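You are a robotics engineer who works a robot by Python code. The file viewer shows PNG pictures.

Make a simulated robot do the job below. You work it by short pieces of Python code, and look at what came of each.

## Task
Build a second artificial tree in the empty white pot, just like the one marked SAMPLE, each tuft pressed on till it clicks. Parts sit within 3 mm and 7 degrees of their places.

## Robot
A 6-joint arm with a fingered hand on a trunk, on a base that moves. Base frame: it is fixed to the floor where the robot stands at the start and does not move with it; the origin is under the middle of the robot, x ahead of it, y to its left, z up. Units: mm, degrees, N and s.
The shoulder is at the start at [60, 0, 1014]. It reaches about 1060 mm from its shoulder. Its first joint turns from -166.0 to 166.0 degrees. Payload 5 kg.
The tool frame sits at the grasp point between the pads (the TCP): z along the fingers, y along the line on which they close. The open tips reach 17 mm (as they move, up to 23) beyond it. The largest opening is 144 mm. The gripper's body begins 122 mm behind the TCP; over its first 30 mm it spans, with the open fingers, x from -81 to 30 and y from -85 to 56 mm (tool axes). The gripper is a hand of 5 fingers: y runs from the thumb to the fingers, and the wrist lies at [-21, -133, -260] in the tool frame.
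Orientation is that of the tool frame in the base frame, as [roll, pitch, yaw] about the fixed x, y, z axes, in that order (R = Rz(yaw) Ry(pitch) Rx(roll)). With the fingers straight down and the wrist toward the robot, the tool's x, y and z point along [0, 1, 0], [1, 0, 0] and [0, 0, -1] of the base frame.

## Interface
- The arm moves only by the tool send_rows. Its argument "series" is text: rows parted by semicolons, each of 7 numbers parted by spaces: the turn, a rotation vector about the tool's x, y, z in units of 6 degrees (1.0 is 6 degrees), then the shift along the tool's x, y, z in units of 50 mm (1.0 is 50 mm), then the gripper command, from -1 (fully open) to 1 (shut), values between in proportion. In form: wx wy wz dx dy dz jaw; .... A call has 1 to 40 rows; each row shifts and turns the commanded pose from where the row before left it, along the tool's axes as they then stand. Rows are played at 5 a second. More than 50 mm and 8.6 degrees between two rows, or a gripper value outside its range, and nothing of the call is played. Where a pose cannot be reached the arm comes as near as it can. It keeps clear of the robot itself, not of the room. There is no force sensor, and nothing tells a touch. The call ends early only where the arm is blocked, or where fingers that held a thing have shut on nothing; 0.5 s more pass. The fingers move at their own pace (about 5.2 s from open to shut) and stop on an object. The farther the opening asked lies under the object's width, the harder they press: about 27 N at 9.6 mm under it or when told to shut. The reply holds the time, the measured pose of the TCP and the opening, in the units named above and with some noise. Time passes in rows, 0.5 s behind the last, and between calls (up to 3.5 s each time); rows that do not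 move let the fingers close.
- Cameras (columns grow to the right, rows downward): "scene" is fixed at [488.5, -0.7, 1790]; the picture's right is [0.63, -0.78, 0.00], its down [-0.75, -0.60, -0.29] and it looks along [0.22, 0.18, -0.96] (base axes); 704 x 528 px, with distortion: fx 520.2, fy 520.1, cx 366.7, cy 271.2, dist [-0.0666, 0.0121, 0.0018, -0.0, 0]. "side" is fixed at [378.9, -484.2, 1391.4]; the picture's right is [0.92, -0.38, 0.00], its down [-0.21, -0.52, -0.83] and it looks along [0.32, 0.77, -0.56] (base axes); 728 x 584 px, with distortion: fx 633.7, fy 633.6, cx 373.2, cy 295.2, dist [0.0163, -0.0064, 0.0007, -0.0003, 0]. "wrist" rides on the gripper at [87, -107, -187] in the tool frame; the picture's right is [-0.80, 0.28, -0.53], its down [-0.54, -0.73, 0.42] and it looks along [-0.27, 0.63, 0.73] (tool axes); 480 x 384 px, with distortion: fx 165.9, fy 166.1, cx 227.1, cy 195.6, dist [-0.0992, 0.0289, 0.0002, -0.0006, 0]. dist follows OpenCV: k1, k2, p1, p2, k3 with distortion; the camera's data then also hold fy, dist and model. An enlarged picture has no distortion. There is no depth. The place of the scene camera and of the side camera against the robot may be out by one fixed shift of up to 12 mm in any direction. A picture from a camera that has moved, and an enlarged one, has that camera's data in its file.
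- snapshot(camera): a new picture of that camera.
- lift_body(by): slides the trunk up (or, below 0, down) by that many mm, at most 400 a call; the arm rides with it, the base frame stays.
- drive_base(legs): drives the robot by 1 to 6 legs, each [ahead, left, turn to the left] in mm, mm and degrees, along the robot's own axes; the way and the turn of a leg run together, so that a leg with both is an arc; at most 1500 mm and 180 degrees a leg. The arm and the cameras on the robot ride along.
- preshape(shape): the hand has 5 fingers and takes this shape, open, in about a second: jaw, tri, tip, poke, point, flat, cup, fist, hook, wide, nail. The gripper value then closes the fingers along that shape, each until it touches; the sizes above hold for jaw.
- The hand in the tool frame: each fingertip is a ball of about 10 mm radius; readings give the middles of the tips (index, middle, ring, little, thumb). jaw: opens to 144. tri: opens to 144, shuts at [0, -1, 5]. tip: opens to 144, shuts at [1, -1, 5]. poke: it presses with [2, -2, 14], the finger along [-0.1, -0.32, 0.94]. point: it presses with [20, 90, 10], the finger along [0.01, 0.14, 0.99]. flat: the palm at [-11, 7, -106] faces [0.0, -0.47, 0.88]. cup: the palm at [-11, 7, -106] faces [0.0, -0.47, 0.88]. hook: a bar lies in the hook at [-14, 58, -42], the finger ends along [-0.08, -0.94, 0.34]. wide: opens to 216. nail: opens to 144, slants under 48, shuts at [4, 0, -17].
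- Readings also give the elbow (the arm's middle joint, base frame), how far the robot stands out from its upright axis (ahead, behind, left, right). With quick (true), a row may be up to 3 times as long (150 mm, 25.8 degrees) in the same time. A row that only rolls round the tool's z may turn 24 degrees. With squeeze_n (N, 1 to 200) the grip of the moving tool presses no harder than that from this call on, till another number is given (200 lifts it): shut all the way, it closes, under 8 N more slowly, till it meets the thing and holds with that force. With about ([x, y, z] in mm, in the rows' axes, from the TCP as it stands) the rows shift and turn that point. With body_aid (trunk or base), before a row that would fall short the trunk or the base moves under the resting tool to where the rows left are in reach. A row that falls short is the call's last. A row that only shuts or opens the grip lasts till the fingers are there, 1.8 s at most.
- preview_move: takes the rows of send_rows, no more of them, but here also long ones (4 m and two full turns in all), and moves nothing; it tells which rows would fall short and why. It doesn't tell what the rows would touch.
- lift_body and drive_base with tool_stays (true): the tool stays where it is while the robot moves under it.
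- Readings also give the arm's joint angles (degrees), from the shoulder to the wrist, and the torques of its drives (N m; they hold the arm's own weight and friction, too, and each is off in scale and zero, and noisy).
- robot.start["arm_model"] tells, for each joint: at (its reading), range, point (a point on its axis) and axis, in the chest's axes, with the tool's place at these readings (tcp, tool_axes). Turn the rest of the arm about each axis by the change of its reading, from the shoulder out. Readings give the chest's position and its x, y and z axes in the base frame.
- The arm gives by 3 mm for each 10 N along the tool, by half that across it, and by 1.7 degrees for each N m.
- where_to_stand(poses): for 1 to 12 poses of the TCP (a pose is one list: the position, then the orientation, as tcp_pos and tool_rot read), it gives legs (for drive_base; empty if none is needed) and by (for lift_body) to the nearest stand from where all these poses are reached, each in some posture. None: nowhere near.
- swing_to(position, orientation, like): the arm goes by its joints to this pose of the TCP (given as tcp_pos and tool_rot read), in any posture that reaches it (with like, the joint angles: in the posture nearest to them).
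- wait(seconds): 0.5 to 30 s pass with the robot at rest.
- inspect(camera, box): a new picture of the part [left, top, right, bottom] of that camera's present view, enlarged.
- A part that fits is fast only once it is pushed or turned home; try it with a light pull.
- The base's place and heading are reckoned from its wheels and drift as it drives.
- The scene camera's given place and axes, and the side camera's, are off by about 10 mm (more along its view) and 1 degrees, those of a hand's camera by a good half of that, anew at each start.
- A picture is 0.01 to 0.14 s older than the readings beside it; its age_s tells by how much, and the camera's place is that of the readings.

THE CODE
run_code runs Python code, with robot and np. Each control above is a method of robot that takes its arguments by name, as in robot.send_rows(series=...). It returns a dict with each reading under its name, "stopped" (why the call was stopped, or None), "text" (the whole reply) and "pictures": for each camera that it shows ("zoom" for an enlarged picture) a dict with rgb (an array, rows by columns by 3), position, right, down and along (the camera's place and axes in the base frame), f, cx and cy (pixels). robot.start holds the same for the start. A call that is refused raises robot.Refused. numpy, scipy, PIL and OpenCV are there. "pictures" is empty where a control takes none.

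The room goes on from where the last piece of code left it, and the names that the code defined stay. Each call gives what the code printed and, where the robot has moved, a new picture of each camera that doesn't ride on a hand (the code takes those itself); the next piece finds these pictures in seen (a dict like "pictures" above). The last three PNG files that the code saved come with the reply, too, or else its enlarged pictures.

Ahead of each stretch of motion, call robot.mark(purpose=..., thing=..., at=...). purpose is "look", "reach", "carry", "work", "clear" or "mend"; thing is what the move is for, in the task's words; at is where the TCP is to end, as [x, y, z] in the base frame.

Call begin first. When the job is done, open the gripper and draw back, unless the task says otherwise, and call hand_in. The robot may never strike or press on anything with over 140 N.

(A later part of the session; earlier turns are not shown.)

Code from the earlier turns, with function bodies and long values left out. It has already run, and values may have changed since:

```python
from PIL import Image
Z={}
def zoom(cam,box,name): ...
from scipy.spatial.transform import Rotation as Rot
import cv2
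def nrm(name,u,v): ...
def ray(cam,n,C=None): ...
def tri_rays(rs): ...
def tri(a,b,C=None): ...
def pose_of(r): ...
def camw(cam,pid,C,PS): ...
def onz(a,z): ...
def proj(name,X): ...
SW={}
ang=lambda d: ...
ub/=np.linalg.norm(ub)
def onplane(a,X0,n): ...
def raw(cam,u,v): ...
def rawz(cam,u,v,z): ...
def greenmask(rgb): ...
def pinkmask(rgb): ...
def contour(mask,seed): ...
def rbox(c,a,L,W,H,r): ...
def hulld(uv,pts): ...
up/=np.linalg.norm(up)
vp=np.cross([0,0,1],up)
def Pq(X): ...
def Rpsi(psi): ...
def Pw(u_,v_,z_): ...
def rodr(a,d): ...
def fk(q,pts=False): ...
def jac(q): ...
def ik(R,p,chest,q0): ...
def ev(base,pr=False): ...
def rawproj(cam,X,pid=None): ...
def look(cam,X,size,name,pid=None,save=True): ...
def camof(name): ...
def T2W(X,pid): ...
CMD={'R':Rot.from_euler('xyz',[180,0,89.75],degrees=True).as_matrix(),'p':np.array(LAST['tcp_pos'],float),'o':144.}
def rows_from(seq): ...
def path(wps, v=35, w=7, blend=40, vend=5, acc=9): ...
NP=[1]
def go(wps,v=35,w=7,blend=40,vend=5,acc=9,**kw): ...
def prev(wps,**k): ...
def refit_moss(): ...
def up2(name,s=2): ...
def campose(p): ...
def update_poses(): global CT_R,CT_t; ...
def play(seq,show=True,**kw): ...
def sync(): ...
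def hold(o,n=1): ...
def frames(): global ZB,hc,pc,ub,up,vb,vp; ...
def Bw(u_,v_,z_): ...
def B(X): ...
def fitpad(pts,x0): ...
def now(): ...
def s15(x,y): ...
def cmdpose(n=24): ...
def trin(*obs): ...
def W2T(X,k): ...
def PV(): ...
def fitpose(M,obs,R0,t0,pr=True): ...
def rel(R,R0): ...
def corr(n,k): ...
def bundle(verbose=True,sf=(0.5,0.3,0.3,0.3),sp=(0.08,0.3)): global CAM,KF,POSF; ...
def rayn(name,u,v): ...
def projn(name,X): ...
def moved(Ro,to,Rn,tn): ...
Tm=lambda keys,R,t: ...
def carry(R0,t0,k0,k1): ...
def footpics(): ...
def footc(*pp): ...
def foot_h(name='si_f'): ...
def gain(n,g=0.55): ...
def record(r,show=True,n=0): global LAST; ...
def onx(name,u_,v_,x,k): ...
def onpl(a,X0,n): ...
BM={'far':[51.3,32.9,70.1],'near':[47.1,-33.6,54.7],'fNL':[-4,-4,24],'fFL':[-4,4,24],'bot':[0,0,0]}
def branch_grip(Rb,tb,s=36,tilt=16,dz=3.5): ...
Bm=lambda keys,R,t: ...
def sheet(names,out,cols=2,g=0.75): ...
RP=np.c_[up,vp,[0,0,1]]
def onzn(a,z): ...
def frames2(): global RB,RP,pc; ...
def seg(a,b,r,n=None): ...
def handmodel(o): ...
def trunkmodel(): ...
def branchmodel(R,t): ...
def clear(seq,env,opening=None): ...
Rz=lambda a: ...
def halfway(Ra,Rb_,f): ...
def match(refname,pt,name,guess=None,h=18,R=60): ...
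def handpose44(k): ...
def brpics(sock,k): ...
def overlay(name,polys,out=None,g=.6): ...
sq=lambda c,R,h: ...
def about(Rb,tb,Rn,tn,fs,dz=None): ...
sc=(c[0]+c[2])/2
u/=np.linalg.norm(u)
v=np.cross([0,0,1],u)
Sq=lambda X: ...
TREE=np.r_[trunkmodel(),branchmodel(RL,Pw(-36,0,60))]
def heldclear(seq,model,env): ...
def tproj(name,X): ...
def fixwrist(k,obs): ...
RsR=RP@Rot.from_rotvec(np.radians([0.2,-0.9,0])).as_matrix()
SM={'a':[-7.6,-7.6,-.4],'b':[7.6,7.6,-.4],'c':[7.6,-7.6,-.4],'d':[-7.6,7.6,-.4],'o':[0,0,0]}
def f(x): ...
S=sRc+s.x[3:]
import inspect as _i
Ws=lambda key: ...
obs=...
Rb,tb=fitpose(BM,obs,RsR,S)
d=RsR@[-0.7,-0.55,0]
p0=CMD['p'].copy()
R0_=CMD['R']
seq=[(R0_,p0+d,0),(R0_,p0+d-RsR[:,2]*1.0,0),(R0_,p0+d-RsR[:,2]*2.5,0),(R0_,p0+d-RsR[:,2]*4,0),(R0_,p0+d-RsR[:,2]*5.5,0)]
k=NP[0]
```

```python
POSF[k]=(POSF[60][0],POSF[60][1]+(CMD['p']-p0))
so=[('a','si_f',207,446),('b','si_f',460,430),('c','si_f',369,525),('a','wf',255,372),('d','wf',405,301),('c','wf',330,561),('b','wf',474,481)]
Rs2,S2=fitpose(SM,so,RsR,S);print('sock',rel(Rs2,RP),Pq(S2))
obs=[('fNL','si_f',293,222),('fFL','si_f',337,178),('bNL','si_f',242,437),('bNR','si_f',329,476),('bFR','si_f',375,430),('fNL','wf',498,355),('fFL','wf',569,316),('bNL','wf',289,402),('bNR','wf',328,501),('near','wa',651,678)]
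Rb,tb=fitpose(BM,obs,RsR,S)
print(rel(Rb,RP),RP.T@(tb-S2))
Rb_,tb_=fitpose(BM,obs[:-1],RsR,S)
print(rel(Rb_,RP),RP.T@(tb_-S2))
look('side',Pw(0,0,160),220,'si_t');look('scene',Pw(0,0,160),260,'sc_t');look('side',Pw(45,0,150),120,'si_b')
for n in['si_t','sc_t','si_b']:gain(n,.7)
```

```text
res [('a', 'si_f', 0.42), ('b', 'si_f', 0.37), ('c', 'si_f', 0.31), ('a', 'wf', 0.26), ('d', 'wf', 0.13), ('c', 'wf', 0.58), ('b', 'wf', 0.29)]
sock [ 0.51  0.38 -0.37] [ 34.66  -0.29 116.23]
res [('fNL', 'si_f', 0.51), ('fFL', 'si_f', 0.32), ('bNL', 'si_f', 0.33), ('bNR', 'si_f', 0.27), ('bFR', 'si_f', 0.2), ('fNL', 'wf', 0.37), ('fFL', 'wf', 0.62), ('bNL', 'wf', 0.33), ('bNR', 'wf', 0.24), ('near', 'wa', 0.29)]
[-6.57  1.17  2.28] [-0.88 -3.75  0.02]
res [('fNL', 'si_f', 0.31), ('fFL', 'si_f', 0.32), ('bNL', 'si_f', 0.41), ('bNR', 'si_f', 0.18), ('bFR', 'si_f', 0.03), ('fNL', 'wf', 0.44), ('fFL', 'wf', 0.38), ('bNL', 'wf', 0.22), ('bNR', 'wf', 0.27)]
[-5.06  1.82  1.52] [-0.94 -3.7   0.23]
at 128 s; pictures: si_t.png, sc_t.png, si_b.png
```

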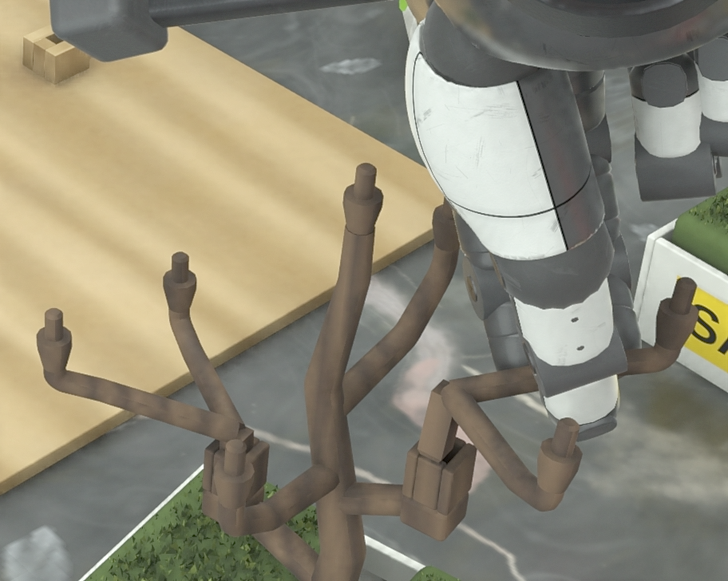

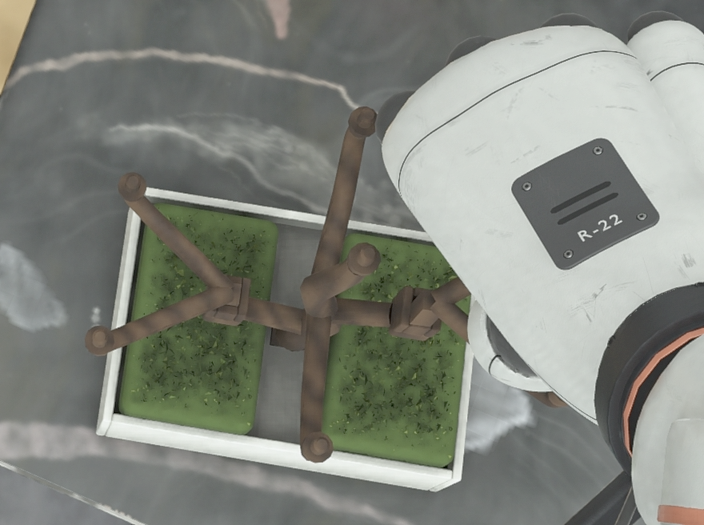

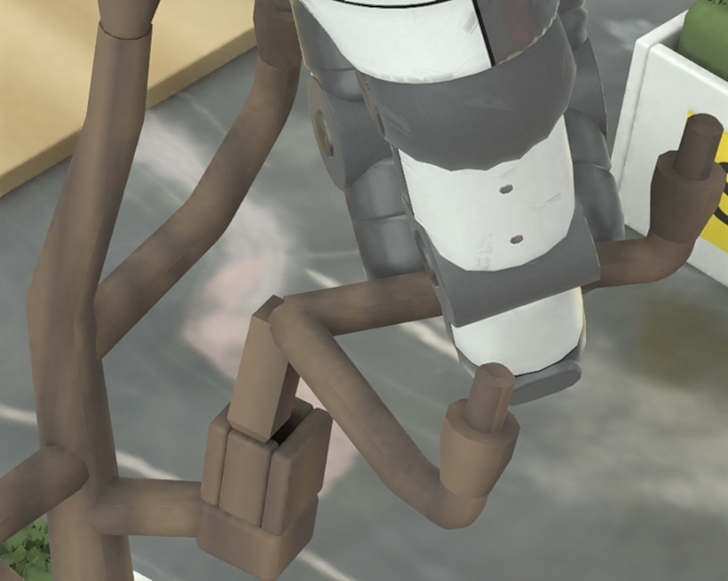

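```python
look('scene',S+[0,0,8],120,'sc_f');up2('sc_f')
a=(255*(Z['sc_f']['rgb']/255.)**.55).astype(np.uint8).copy()
for kk in 'abcd':
    q=projn('sc_f',Rs2@np.array(SM[kk])+S2)[0];print(kk,q.round());cv2.circle(a,tuple(int(x) for x in q.round()),3,(255,0,0),1)
for kk in ['fNL','fFL','bNL','bFL','bNR']:
    q=projn('sc_f',Rb_@np.array(BM[kk])+tb_)[0];print(kk,q.round());cv2.circle(a,tuple(int(x) for x in q.round()),3,(0,255,255),1)
print(a.shape)
Image.fromarray(a).save('sc_f.png')
```

```text
a [601. 634.]
b [791. 494.]
c [773. 663.]
d [620. 465.]
fNL [699. 570.]
fFL [704. 481.]
bNL [639. 635.]
bFL [645. 547.]
bNR [730. 648.]
(1050, 1408, 3)
at 128 s; pictures: sc_f.png
```

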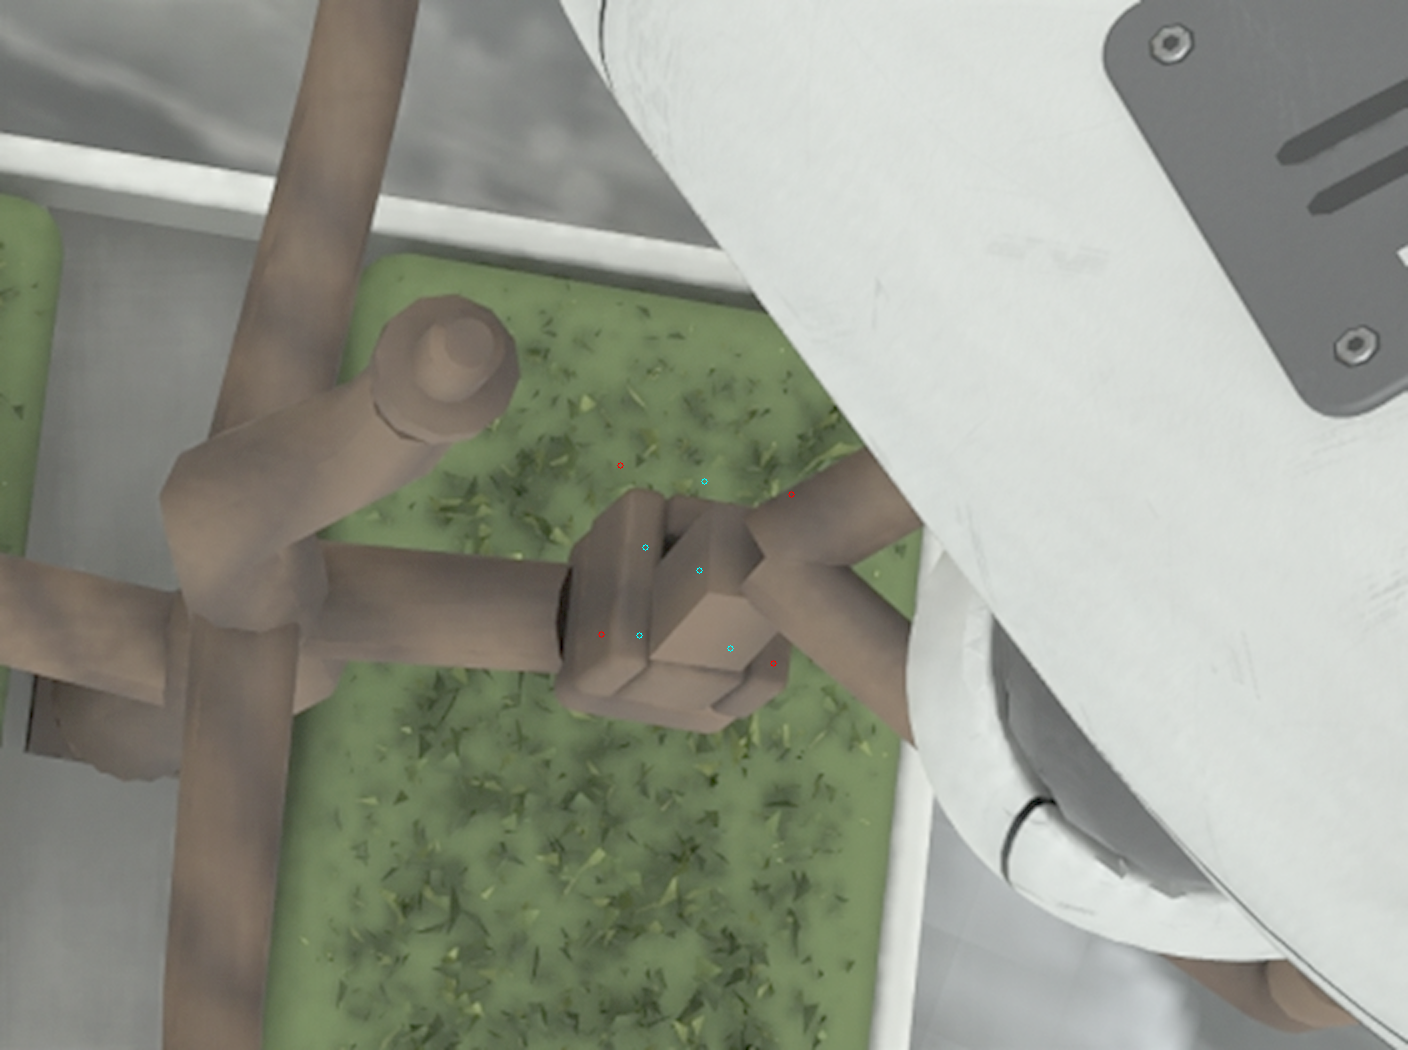

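```python
so=[('a','si_f',207,446),('b','si_f',460,430),('c','si_f',369,525),('a','sc_f',611,657),('d','sc_f',631,490),('c','sc_f',784,683)]
Rs2,S2=fitpose(SM,so,RsR,S);print('sock',rel(Rs2,RP),Pq(S2))
W2=lambda key:Rs2@np.array(SM[key])+S2
fixwrist(k,[('wf',W2('a'),(255,372)),('wf',W2('d'),(405,301)),('wf',W2('c'),(330,561)),('wf',W2('b'),(474,481))])
obs=[('fNL','si_f',293,222),('fFL','si_f',337,178),('bNL','si_f',242,437),('bNR','si_f',329,476),('bFR','si_f',375,430),('fNL','sc_f',707,592),('fFL','sc_f',714,503),('bNL','sc_f',651,660),('bNR','sc_f',742,672),('fNL','wf',498,355),('fFL','wf',569,316),('bNL','wf',289,402),('bNR','wf',328,501),('near','wa',651,678),('near','si_b',495,374),('far','si_b',705,124)]
Rb,tb=fitpose(BM,obs,RsR,S)
print(rel(Rb,RP),RP.T@(tb-S2),Pq(tb))
Rb_,tb_=fitpose(BM,obs[:-3],RsR,S)
print(rel(Rb_,RP),RP.T@(tb_-S2))
print('top',Pq(trin(('si_t',366,168),('sc_t',367,256))[0]), 'front',Pq(trin(('si_t',235,446),('sc_t',320,448))[0]))
```

```text
res [('a', 'si_f', 0.1), ('b', 'si_f', 0.03), ('c', 'si_f', 0.12), ('a', 'sc_f', 0.04), ('d', 'sc_f', 0.19), ('c', 'sc_f', 0.24)]
sock [-0.82 -0.6  -0.42] [ 35.43  -2.54 117.88]
hand vs cmd [-0.21 -0.83  0.04] [ 0.04 -0.21  0.07  0.01 -0.24 -0.01  0.14  0.23 -0.03 -0.13  0.16]
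res [('fNL', 'si_f', 0.34), ('fFL', 'si_f', 0.26), ('bNL', 'si_f', 0.16), ('bNR', 'si_f', 0.25), ('bFR', 'si_f', 0.33), ('fNL', 'sc_f', 0.18), ('fFL', 'sc_f', 0.37), ('bNL', 'sc_f', 0.06), ('bNR', 'sc_f', 0.08), ('fNL', 'wf', 0.39), ('fFL', 'wf', 0.56), ('bNL', 'wf', 0.24), ('bNR', 'wf', 0.33), ('near', 'wa', 0.71), ('near', 'si_b', 0.06), ('far', 'si_b', 0.16)]
[-5.88  0.35  1.64] [-0.67 -3.83  0.31] [ 34.76  -6.37 118.19]
res [('fNL', 'si_f', 0.09), ('fFL', 'si_f', 0.07), ('bNL', 'si_f', 0.09), ('bNR', 'si_f', 0.2), ('bFR', 'si_f', 0.3), ('fNL', 'sc_f', 0.22), ('fFL', 'sc_f', 0.09), ('bNL', 'sc_f', 0.15), ('bNR', 'sc_f', 0.11), ('fNL', 'wf', 0.03), ('fFL', 'wf', 0.24), ('bNL', 'wf', 0.1), ('bNR', 'wf', 0.15)]
[-5.13  1.56  1.5 ] [-0.86 -3.74  0.32]
top [ -1.14  -5.14 207.58] front [ -1.02 -66.22 142.67]
at 128 s; pictures: none, as the robot has not moved
```

```python
print(np.degrees(np.arccos(rayn('si_f',300,400)[1]@rayn('wf',300,400)[1])))
Rm=halfway(Rb,Rb_,.5);tm=(tb+tb_)/2
Rn=RP@Rot.from_rotvec(np.radians([0,-.3,-.3])).as_matrix()
seq=about(Rm,tm,Rn,Pw(34.2,-1.3,119.8),[0.15,.55,.9,1,1],[1.5,1.2,.4,0,0])
print([ (s[1]-CMD['p']).round(1) for s in seq], clear(seq,TREE,8))
robot.mark(purpose='mend',thing='right branch, foot back over its socket',at=list(seq[-1][1]))
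r=play(seq);k=NP[0]
def brp3(k):
    look('side',S+[0,0,12],60,'si_f');gain('si_f',.7)
    look('wrist',S+[0,0,12],70,'wf',k);up2('wf');gain('wf',.6)
    look('scene',S+[0,0,8],70,'sc_f');gain('sc_f',.55)
brp3(k)
```

```text
26.273992131440217
[array([0.1, 0.1, 2.2]), array([0.2, 0.4, 3.6]), array([0.2, 0.7, 4.3]), array([0.2, 0.8, 4.4]), array([0.2, 0.8, 4.4])] [(23, array([ 12.,  35., -50.])), (22, array([ 12.,  35., -50.])), (22, array([ 12.,  35., -50.])), (21, array([ 12.,  37., -63.])), (21, array([ 12.,  37., -63.]))]
pose 62 t 129.5 rows 5 cmd [752.6  -46.59 958.71] err [ 1.41 -1.69  1.34] rot err [-0.15  0.01  0.12] open 4.6 tq [-1.86, -24.3, 0.57, -14.34, 2.44, 0.9, 0.09]
at 130 s; pictures: scene, side, si_f.png, wf.png, sc_f.png
```

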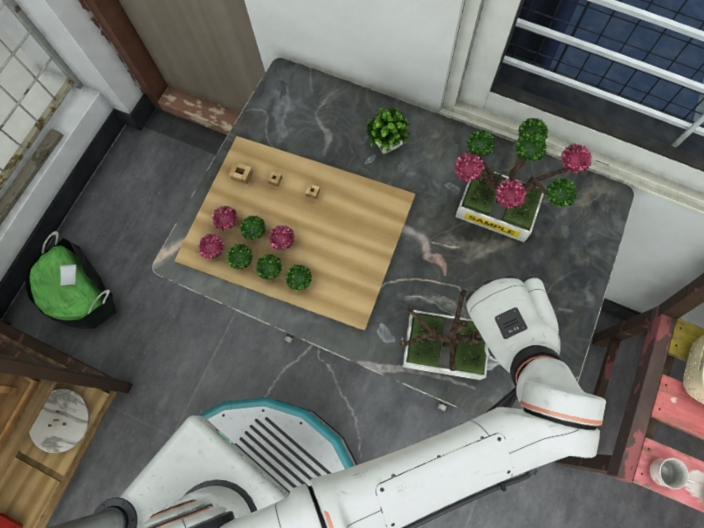

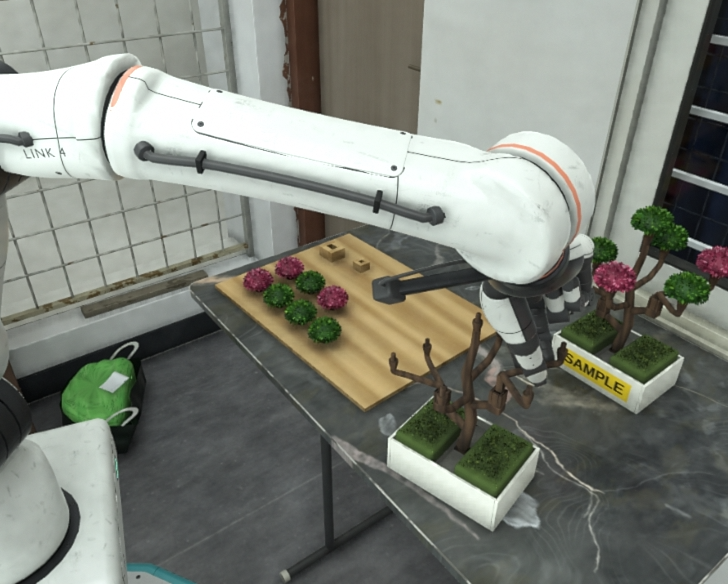

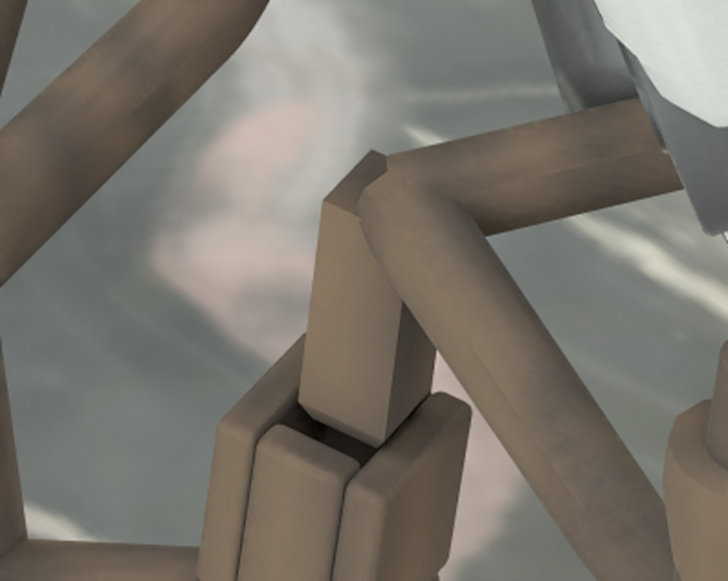

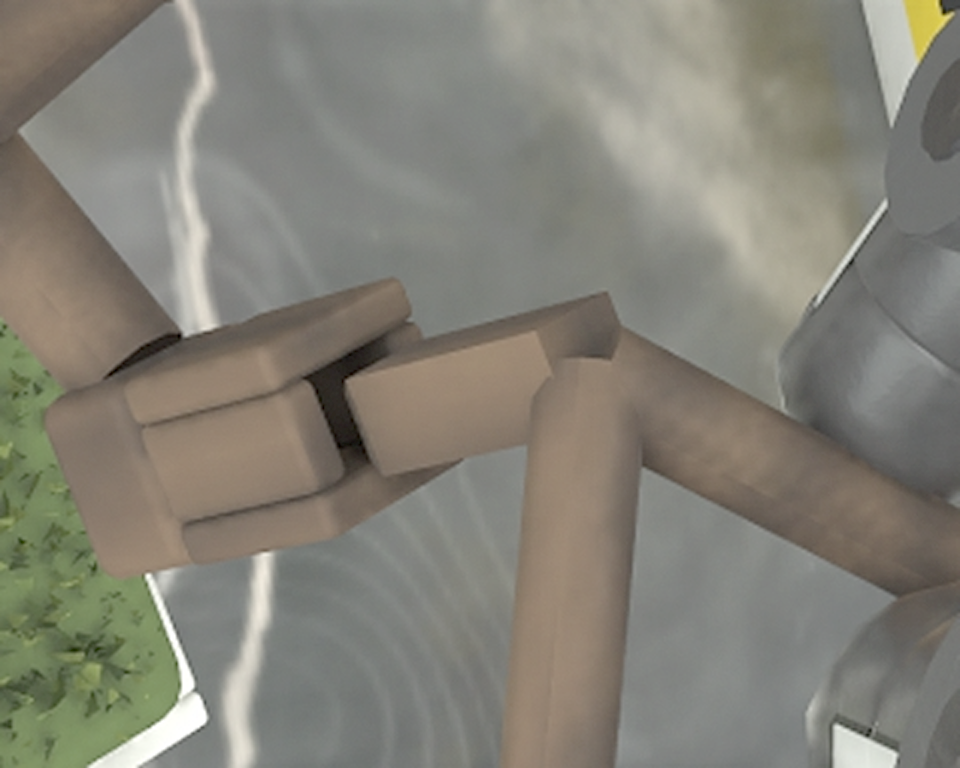

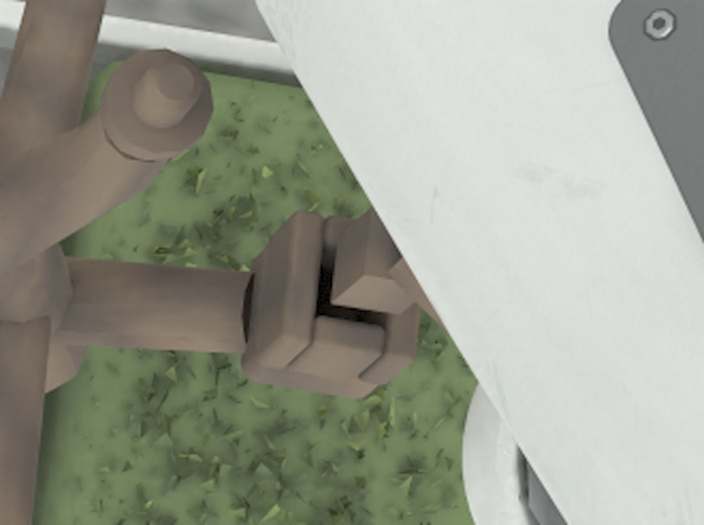

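```python
so=[('a','si_f',219,424),('b','si_f',471,407),('c','si_f',381,502),('a','sc_f',279,359),('d','sc_f',297,212),('c','sc_f',417,356)]
so=[('a','si_f',219,424),('b','si_f',471,407),('c','si_f',381,502),('d','sc_f',297,212),('c','sc_f',416,357),('a','sc_f',283,337)]
Rs2,S2=fitpose(SM,so,RsR,S);print('sock',rel(Rs2,RP),Pq(S2))
fixwrist(k,[('wf',W2('a'),(257,350)),('wf',W2('d'),(396,279)),('wf',W2('c'),(334,538))])
obs=[('fNL','si_f',324,201),('fFL','si_f',371,150),('bNL','si_f',298,402),('bNR','si_f',384,441),('bFR','si_f',431,391),('fNL','sc_f',365,277),('fFL','sc_f',373,207),('bNL','sc_f',331,301),('bNR','sc_f',402,311),('fNL','wf',535,330),('fFL','wf',608,292),('bNL','wf',344,380),('bNR','wf',384,476)]
Rb,tb=fitpose(BM,obs,RsR,S)
print(rel(Rb,RP),RP.T@(tb-S2),Pq(tb))
Rb_,tb_=fitpose(BM,obs[:-4],RsR,S)
print(rel(Rb_,RP),RP.T@(tb_-S2))
up2('sc_f');a=(255*(Z['sc_f']['rgb']/255.)**.5).astype(np.uint8)[350:850,400:1000];Image.fromarray(cv2.resize(a,None,fx=2,fy=2,interpolation=cv2.INTER_CUBIC)).save('c.png')
```

```text
res [('a', 'si_f', 0.15), ('b', 'si_f', 0.08), ('c', 'si_f', 0.2), ('d', 'sc_f', 0.06), ('c', 'sc_f', 0.43), ('a', 'sc_f', 0.1)]
sock [-0.9  -0.75 -0.15] [ 35.     0.24 118.19]
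hand vs cmd [ 2.22 -1.01 -0.61] [ 0.17  0.18 -0.16 -0.08  0.01 -0.09  0.33 -0.15  0.06]
res [('fNL', 'si_f', 0.12), ('fFL', 'si_f', 0.27), ('bNL', 'si_f', 0.27), ('bNR', 'si_f', 0.23), ('bFR', 'si_f', 0.36), ('fNL', 'sc_f', 0.11), ('fFL', 'sc_f', 0.15), ('bNL', 'sc_f', 0.16), ('bNR', 'sc_f', 0.48), ('fNL', 'wf', 0.23), ('fFL', 'wf', 0.07), ('bNL', 'wf', 0.19), ('bNR', 'wf', 0.24)]
[ 2.41 -0.71 -0.04] [1.08 1.2  0.03] [ 36.08   1.44 118.22]
res [('fNL', 'si_f', 0.1), ('fFL', 'si_f', 0.19), ('bNL', 'si_f', 0.2), ('bNR', 'si_f', 0.22), ('bFR', 'si_f', 0.24), ('fNL', 'sc_f', 0.06), ('fFL', 'sc_f', 0.19), ('bNL', 'sc_f', 0.25), ('bNR', 'sc_f', 0.54)]
[ 2.3  -0.53  0.34] [ 1.03  1.16 -0.08]
at 130 s; pictures: sc_f.png, c.png
```

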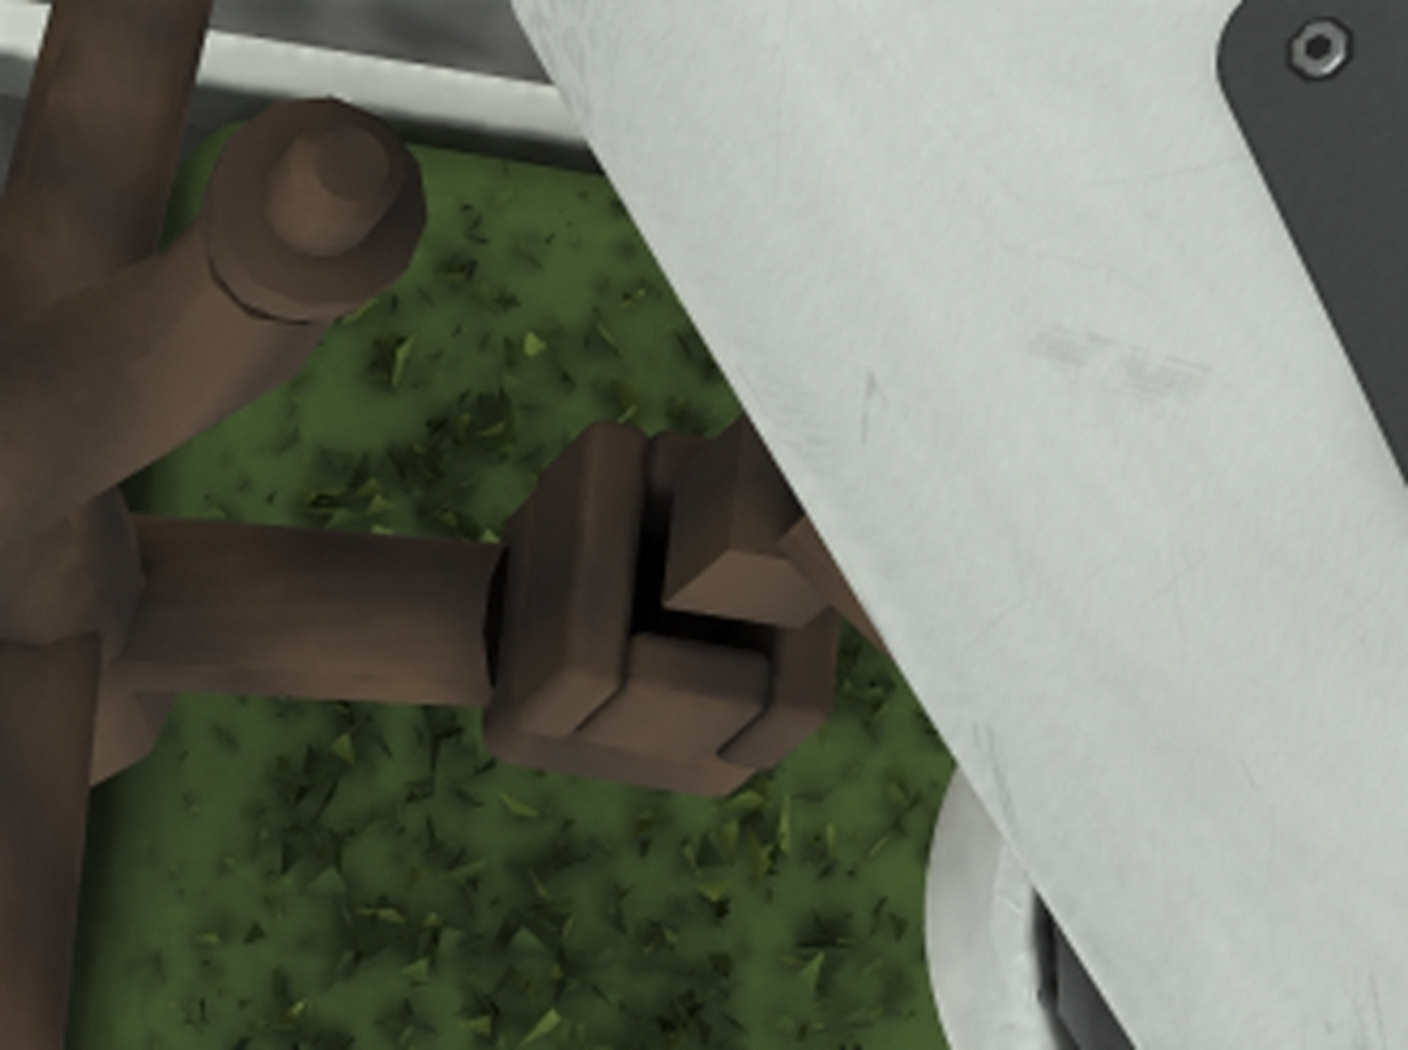

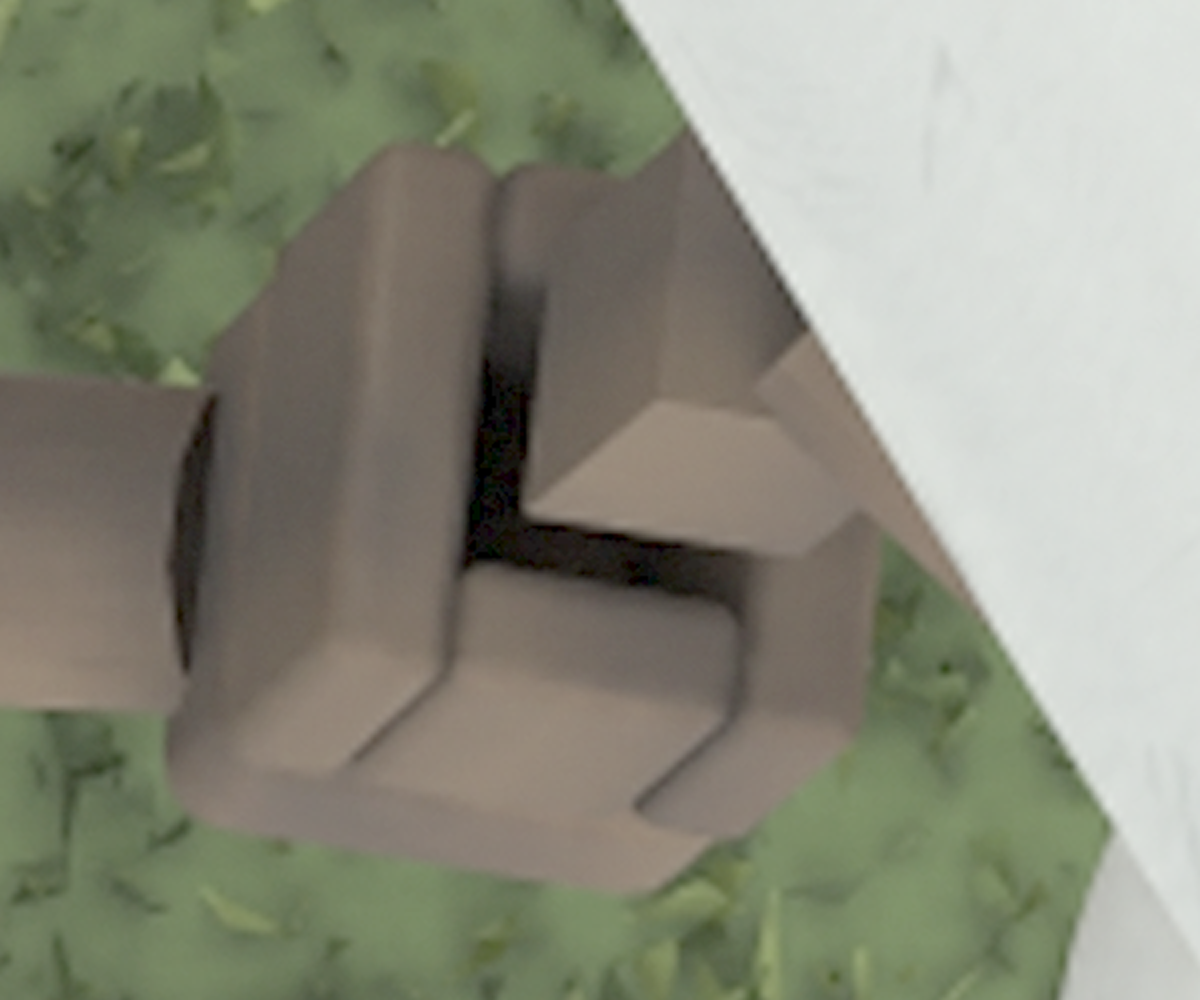

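```python
Rn=RP@Rot.from_rotvec(np.radians([0.8,-.5,0])).as_matrix()
seq=about(Rb,tb,Rn,Pw(35.0,0.0,118.2),[.5,.9,1,1,1],[0,-.4,-1.3,-2.3,-3.3])
robot.mark(purpose='work',thing='right branch into its socket on the trunk',at=list(seq[-1][1]+[0,0,-14]))
r=play(seq);k=NP[0];brp3(k)
```

```text
pose 63 t 130.8 rows 5 cmd [751.84 -45.93 954.73] err [-1.41  0.21 -0.71] rot err [0.01 0.08 0.19] open 5.4 tq [-1.31, -25.08, 0.78, -13.86, 2.52, 0.79, 0.05]
at 131 s; pictures: scene, side, si_f.png, wf.png, sc_f.png
```

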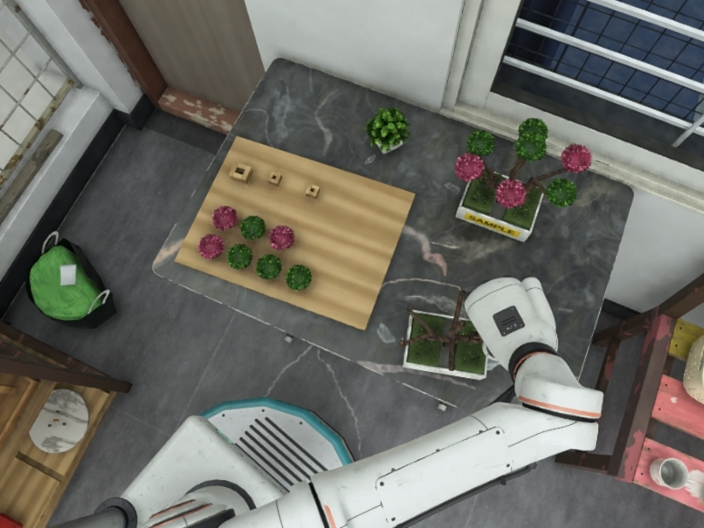

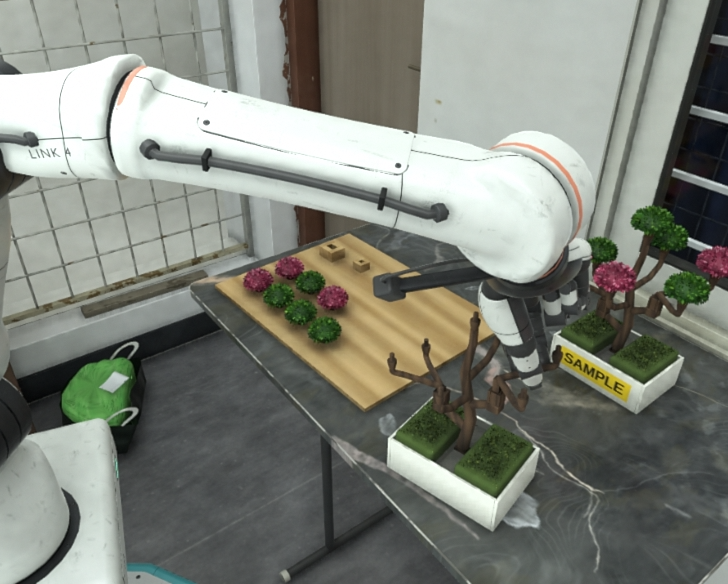

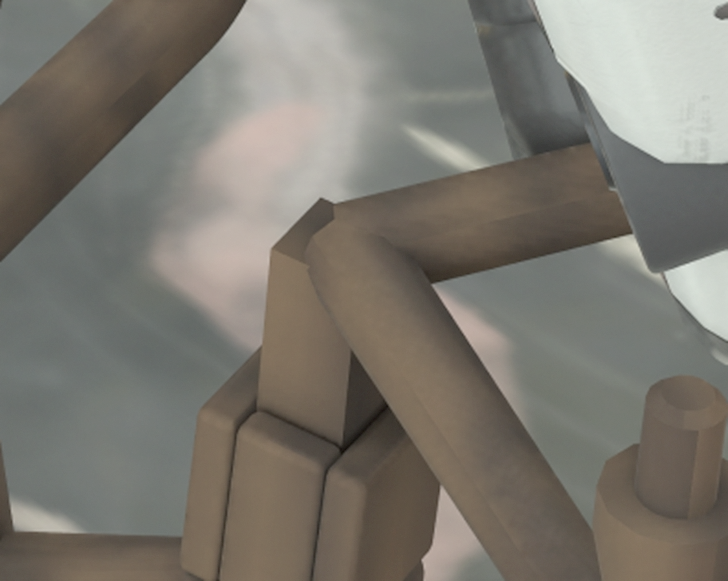

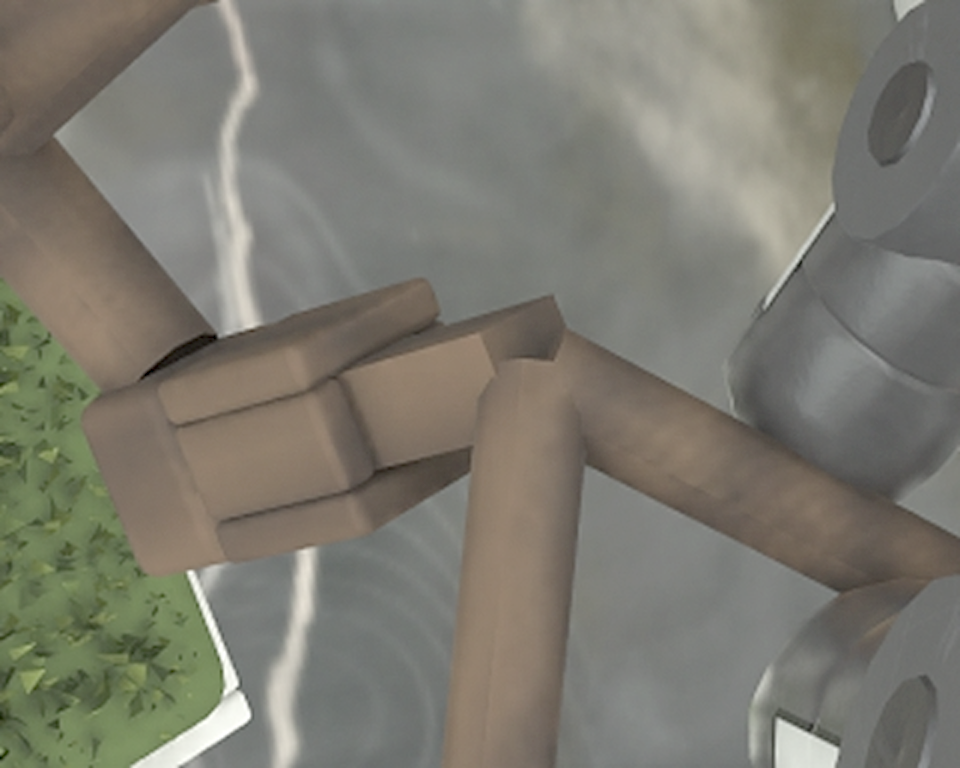

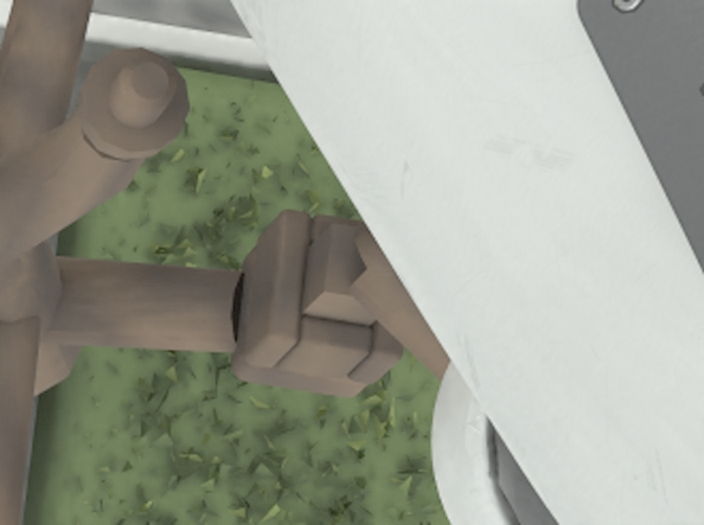

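```python
X=trin(('si_f',272,247),('sc_f',327,290));print(Pq(X[0]),X[1])
ztop=Pq(X[0])[2];dz=ztop-124.0+0.6;print(dz)
p0=CMD['p'].copy()
seq=[(CMD['R'],p0+up*a+vp*b+[0,0,-dz*f],0) for a,b,f in[(.8,.1,.08),(1.6,.2,.25),(2.2,.3,.45),(2.6,.3,.65),(2.8,.3,.83),(3,.3,.94),(3,.3,1),(3,.3,1)]]
r=play(seq);k=NP[0];brp3(k)
```

```text
[ 28.58  -4.74 136.03] 0.44659516647569786
12.633755218851297
pose 64 t 132.6 rows 8 cmd [753.57 -48.39 942.1 ] err [-0.5  -0.47  0.52] rot err [-0.01  0.14  0.1 ] open 5.4 tq [-1.38, -25.11, 0.63, -13.69, 2.47, 0.76, 0.04]
at 133 s; pictures: scene, side, si_f.png, wf.png, sc_f.png
```

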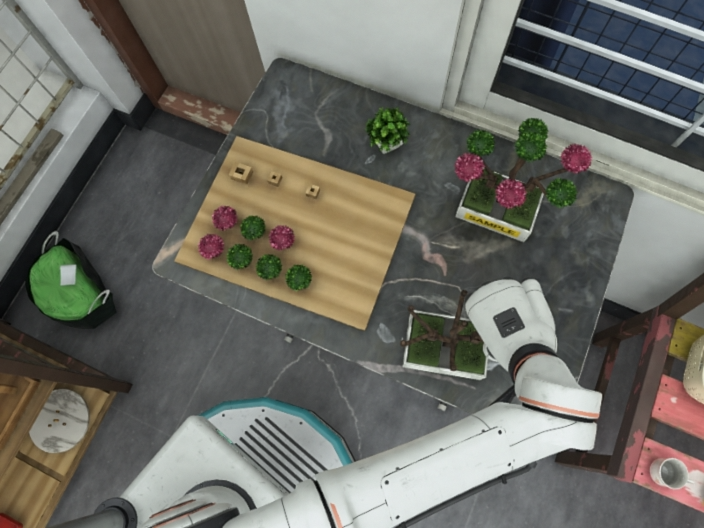

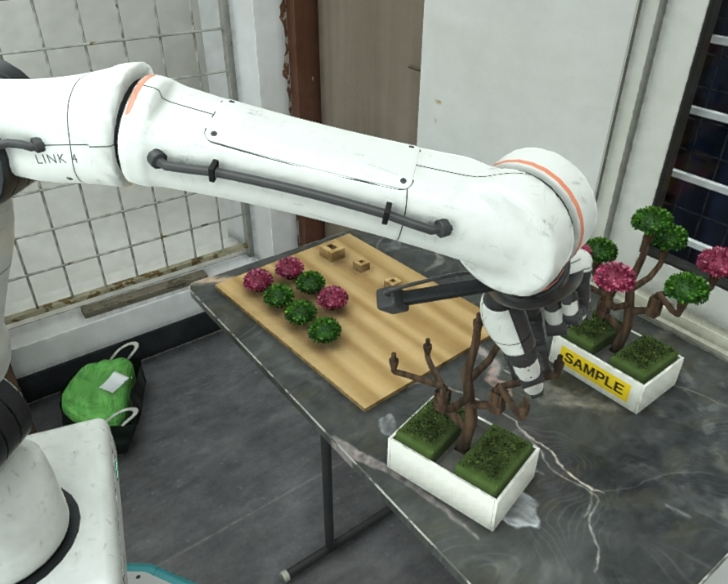

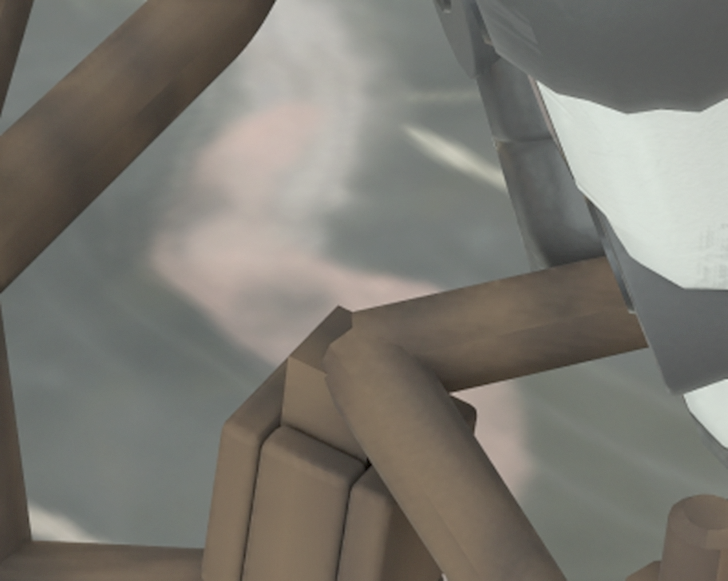

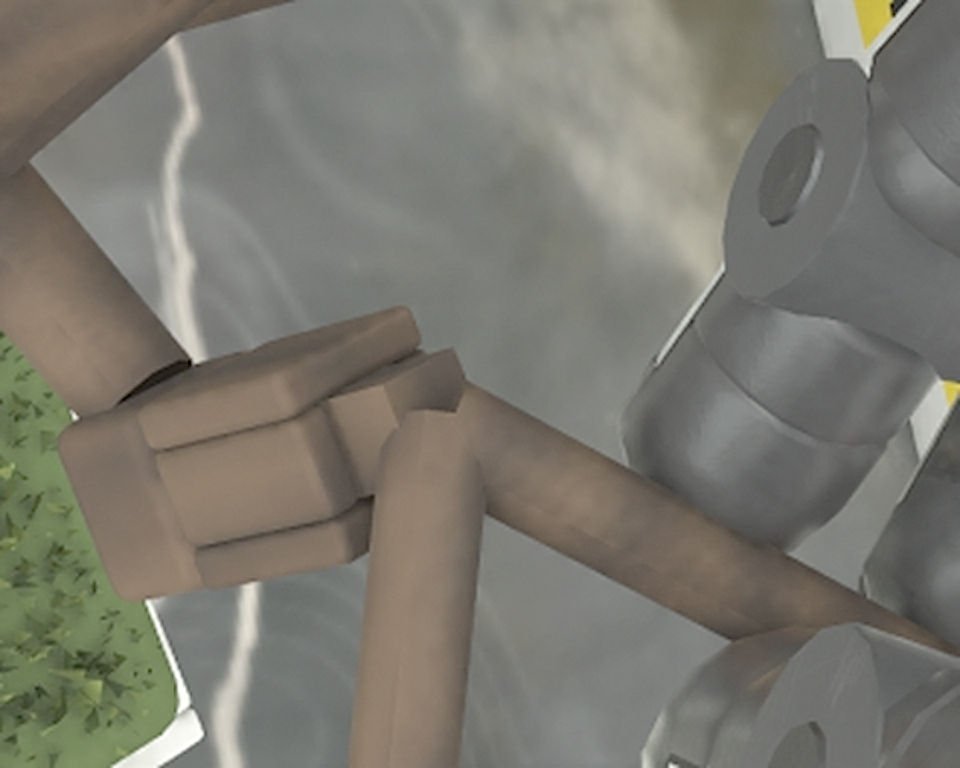

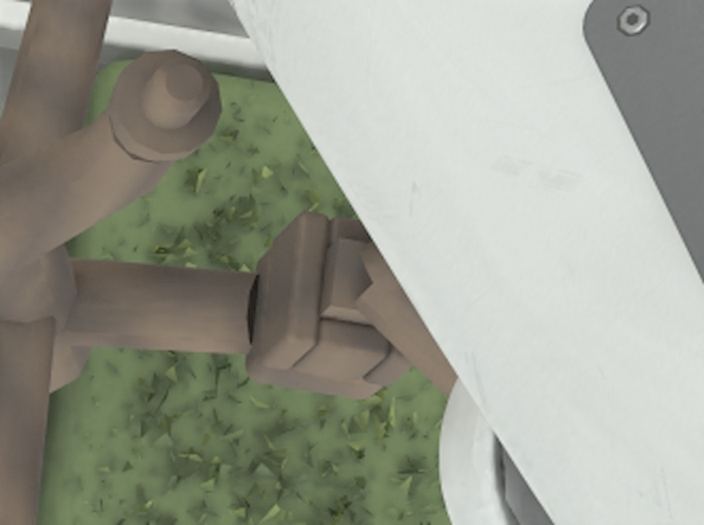

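```python
TU0={'P1':(630,522),'P2':(674,397),'P3':(566,499),'G1':(653,460),'G2':(588,436),'G3':(610,375),'G4':(631,312)}
TU0={n:np.array([*p,791.5])+ub*3.8 for n,p in TU0.items()}
for n,p in TU0.items():
    look('scene',p,110,'sc_'+n,save=False);look('side',p,110,'si_'+n,save=False)
sheet(['sc_G4','si_G4','sc_P2','si_P2'],'a',2,.6)
look('side',Pw(-36,0,82),60,'si_L',save=False);look('side',Pw(36,0,122),60,'si_R',save=False);look('side',SW(36,0,122),60,'si_SR',save=False);look('side',SW(81,-34,155),100,'si_ST',save=False)
sheet(['si_L','si_R','si_SR','si_ST'],'b',2,.6)
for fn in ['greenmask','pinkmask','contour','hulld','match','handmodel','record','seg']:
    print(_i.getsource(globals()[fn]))
```

```text
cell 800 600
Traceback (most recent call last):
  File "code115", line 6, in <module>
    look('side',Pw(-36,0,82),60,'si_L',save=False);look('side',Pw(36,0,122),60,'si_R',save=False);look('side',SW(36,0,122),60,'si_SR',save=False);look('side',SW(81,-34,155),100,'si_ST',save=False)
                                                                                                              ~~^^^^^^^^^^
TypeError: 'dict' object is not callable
at 133 s; pictures: a.png
```

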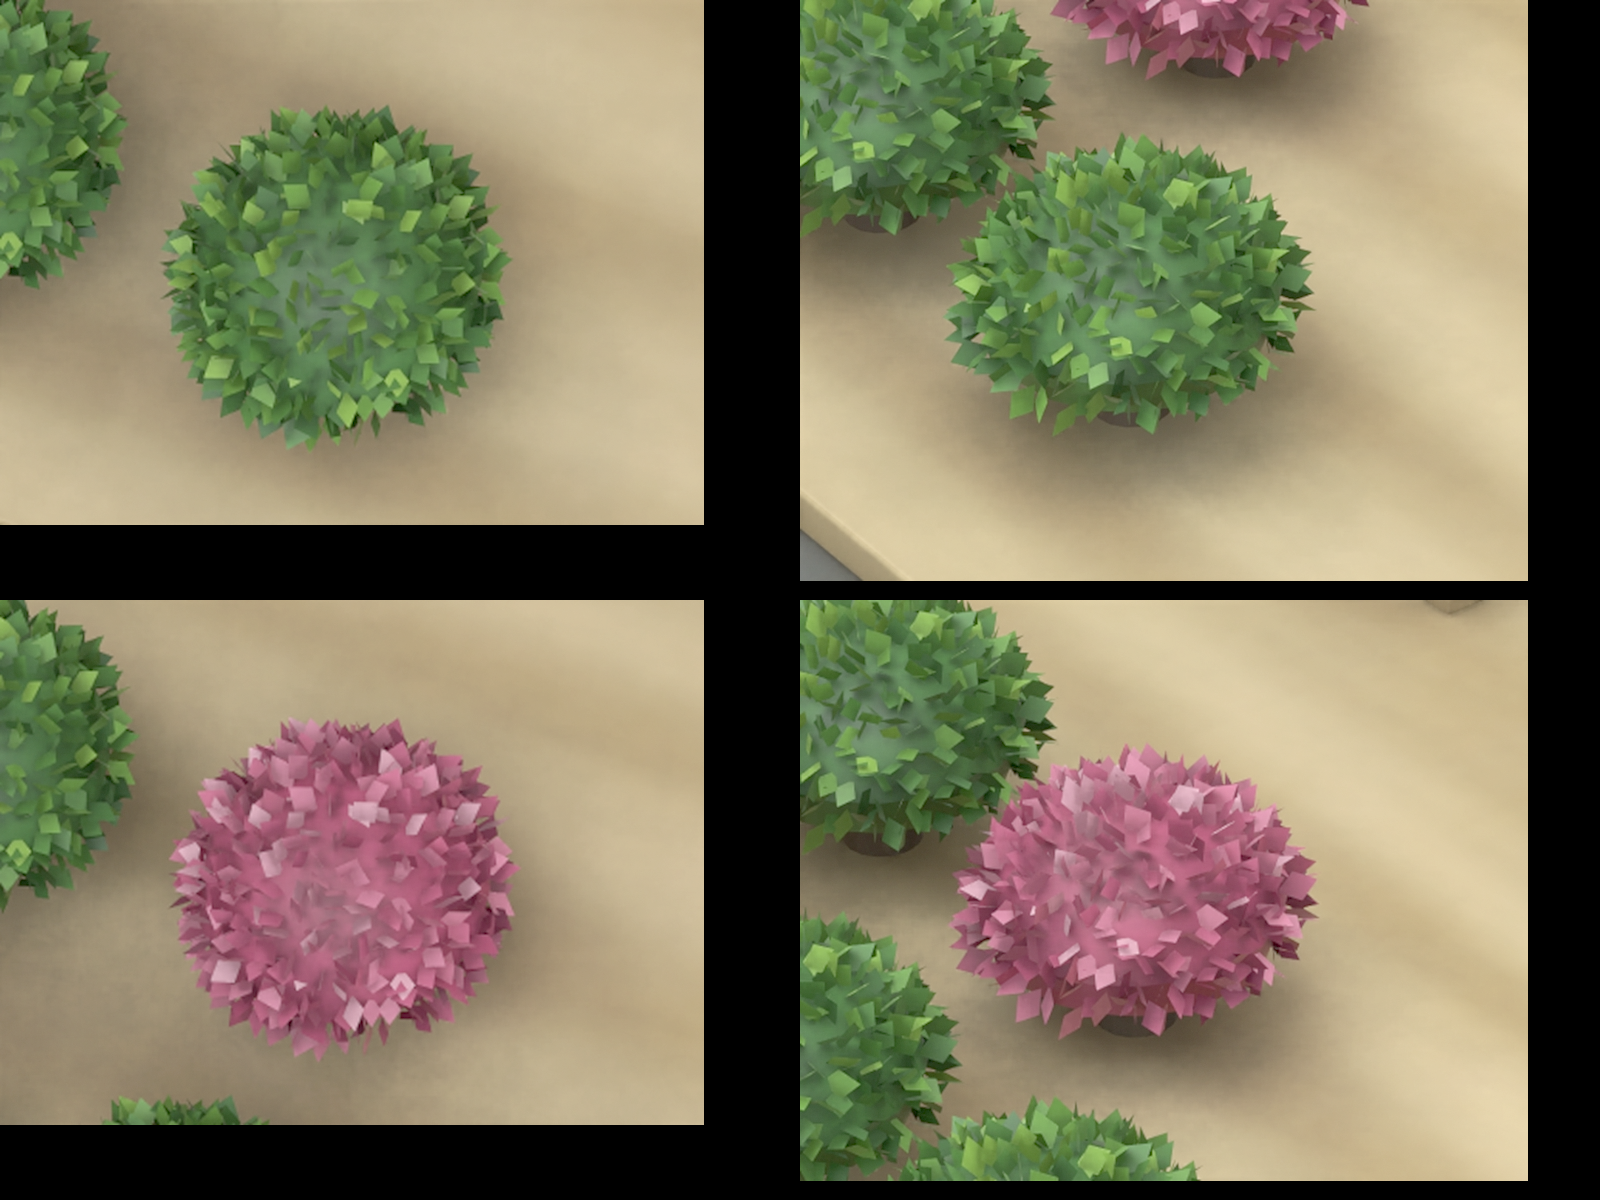

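```python
print(SW.keys())
Sw=lambda a,b,c:sc+u*a+v*b+np.array([0,0,c])
print(sc,u,v,Sq(Sw(1,2,3)), ub, up)
look('side',Sw(36,0,122),60,'si_SR',save=False);look('side',Sw(81,-34,155),100,'si_ST',save=False)
sheet(['si_L','si_R','si_SR','si_ST'],'b',2,.6)
TG={'top':(0,0,220.8),'back':(0,61.5,177.2),'front':(0,-63,156.8),'Lt':(-85.8,-34,144.9),'Ll':(-82,32.7,129),'Rt':(85,32,185.1),'Rl':(81.4,-33.8,168.9)}
for n,p in TG.items():
    look('scene',Sw(*p),110,'sc_S'+n,save=False);look('side',Sw(*p),110,'si_S'+n,save=False)
sheet(['sc_S'+n for n in ['top','front','Lt','Ll','Rt','Rl']],'c',3,.6)
```

```text
dict_keys(['top', 'back', 'front', 'Lpink', 'Lgreen', 'Rpink', 'Rgreen'])
[1020.66   85.78  800.69] [ 0.28 -0.96  0.  ] [ 0.96  0.28 -0.  ] [1. 2. 3.] [ 0.33 -0.94  0.  ] [ 0.49 -0.87  0.  ]
cell 800 600
cell 800 600
at 133 s; pictures: b.png
```

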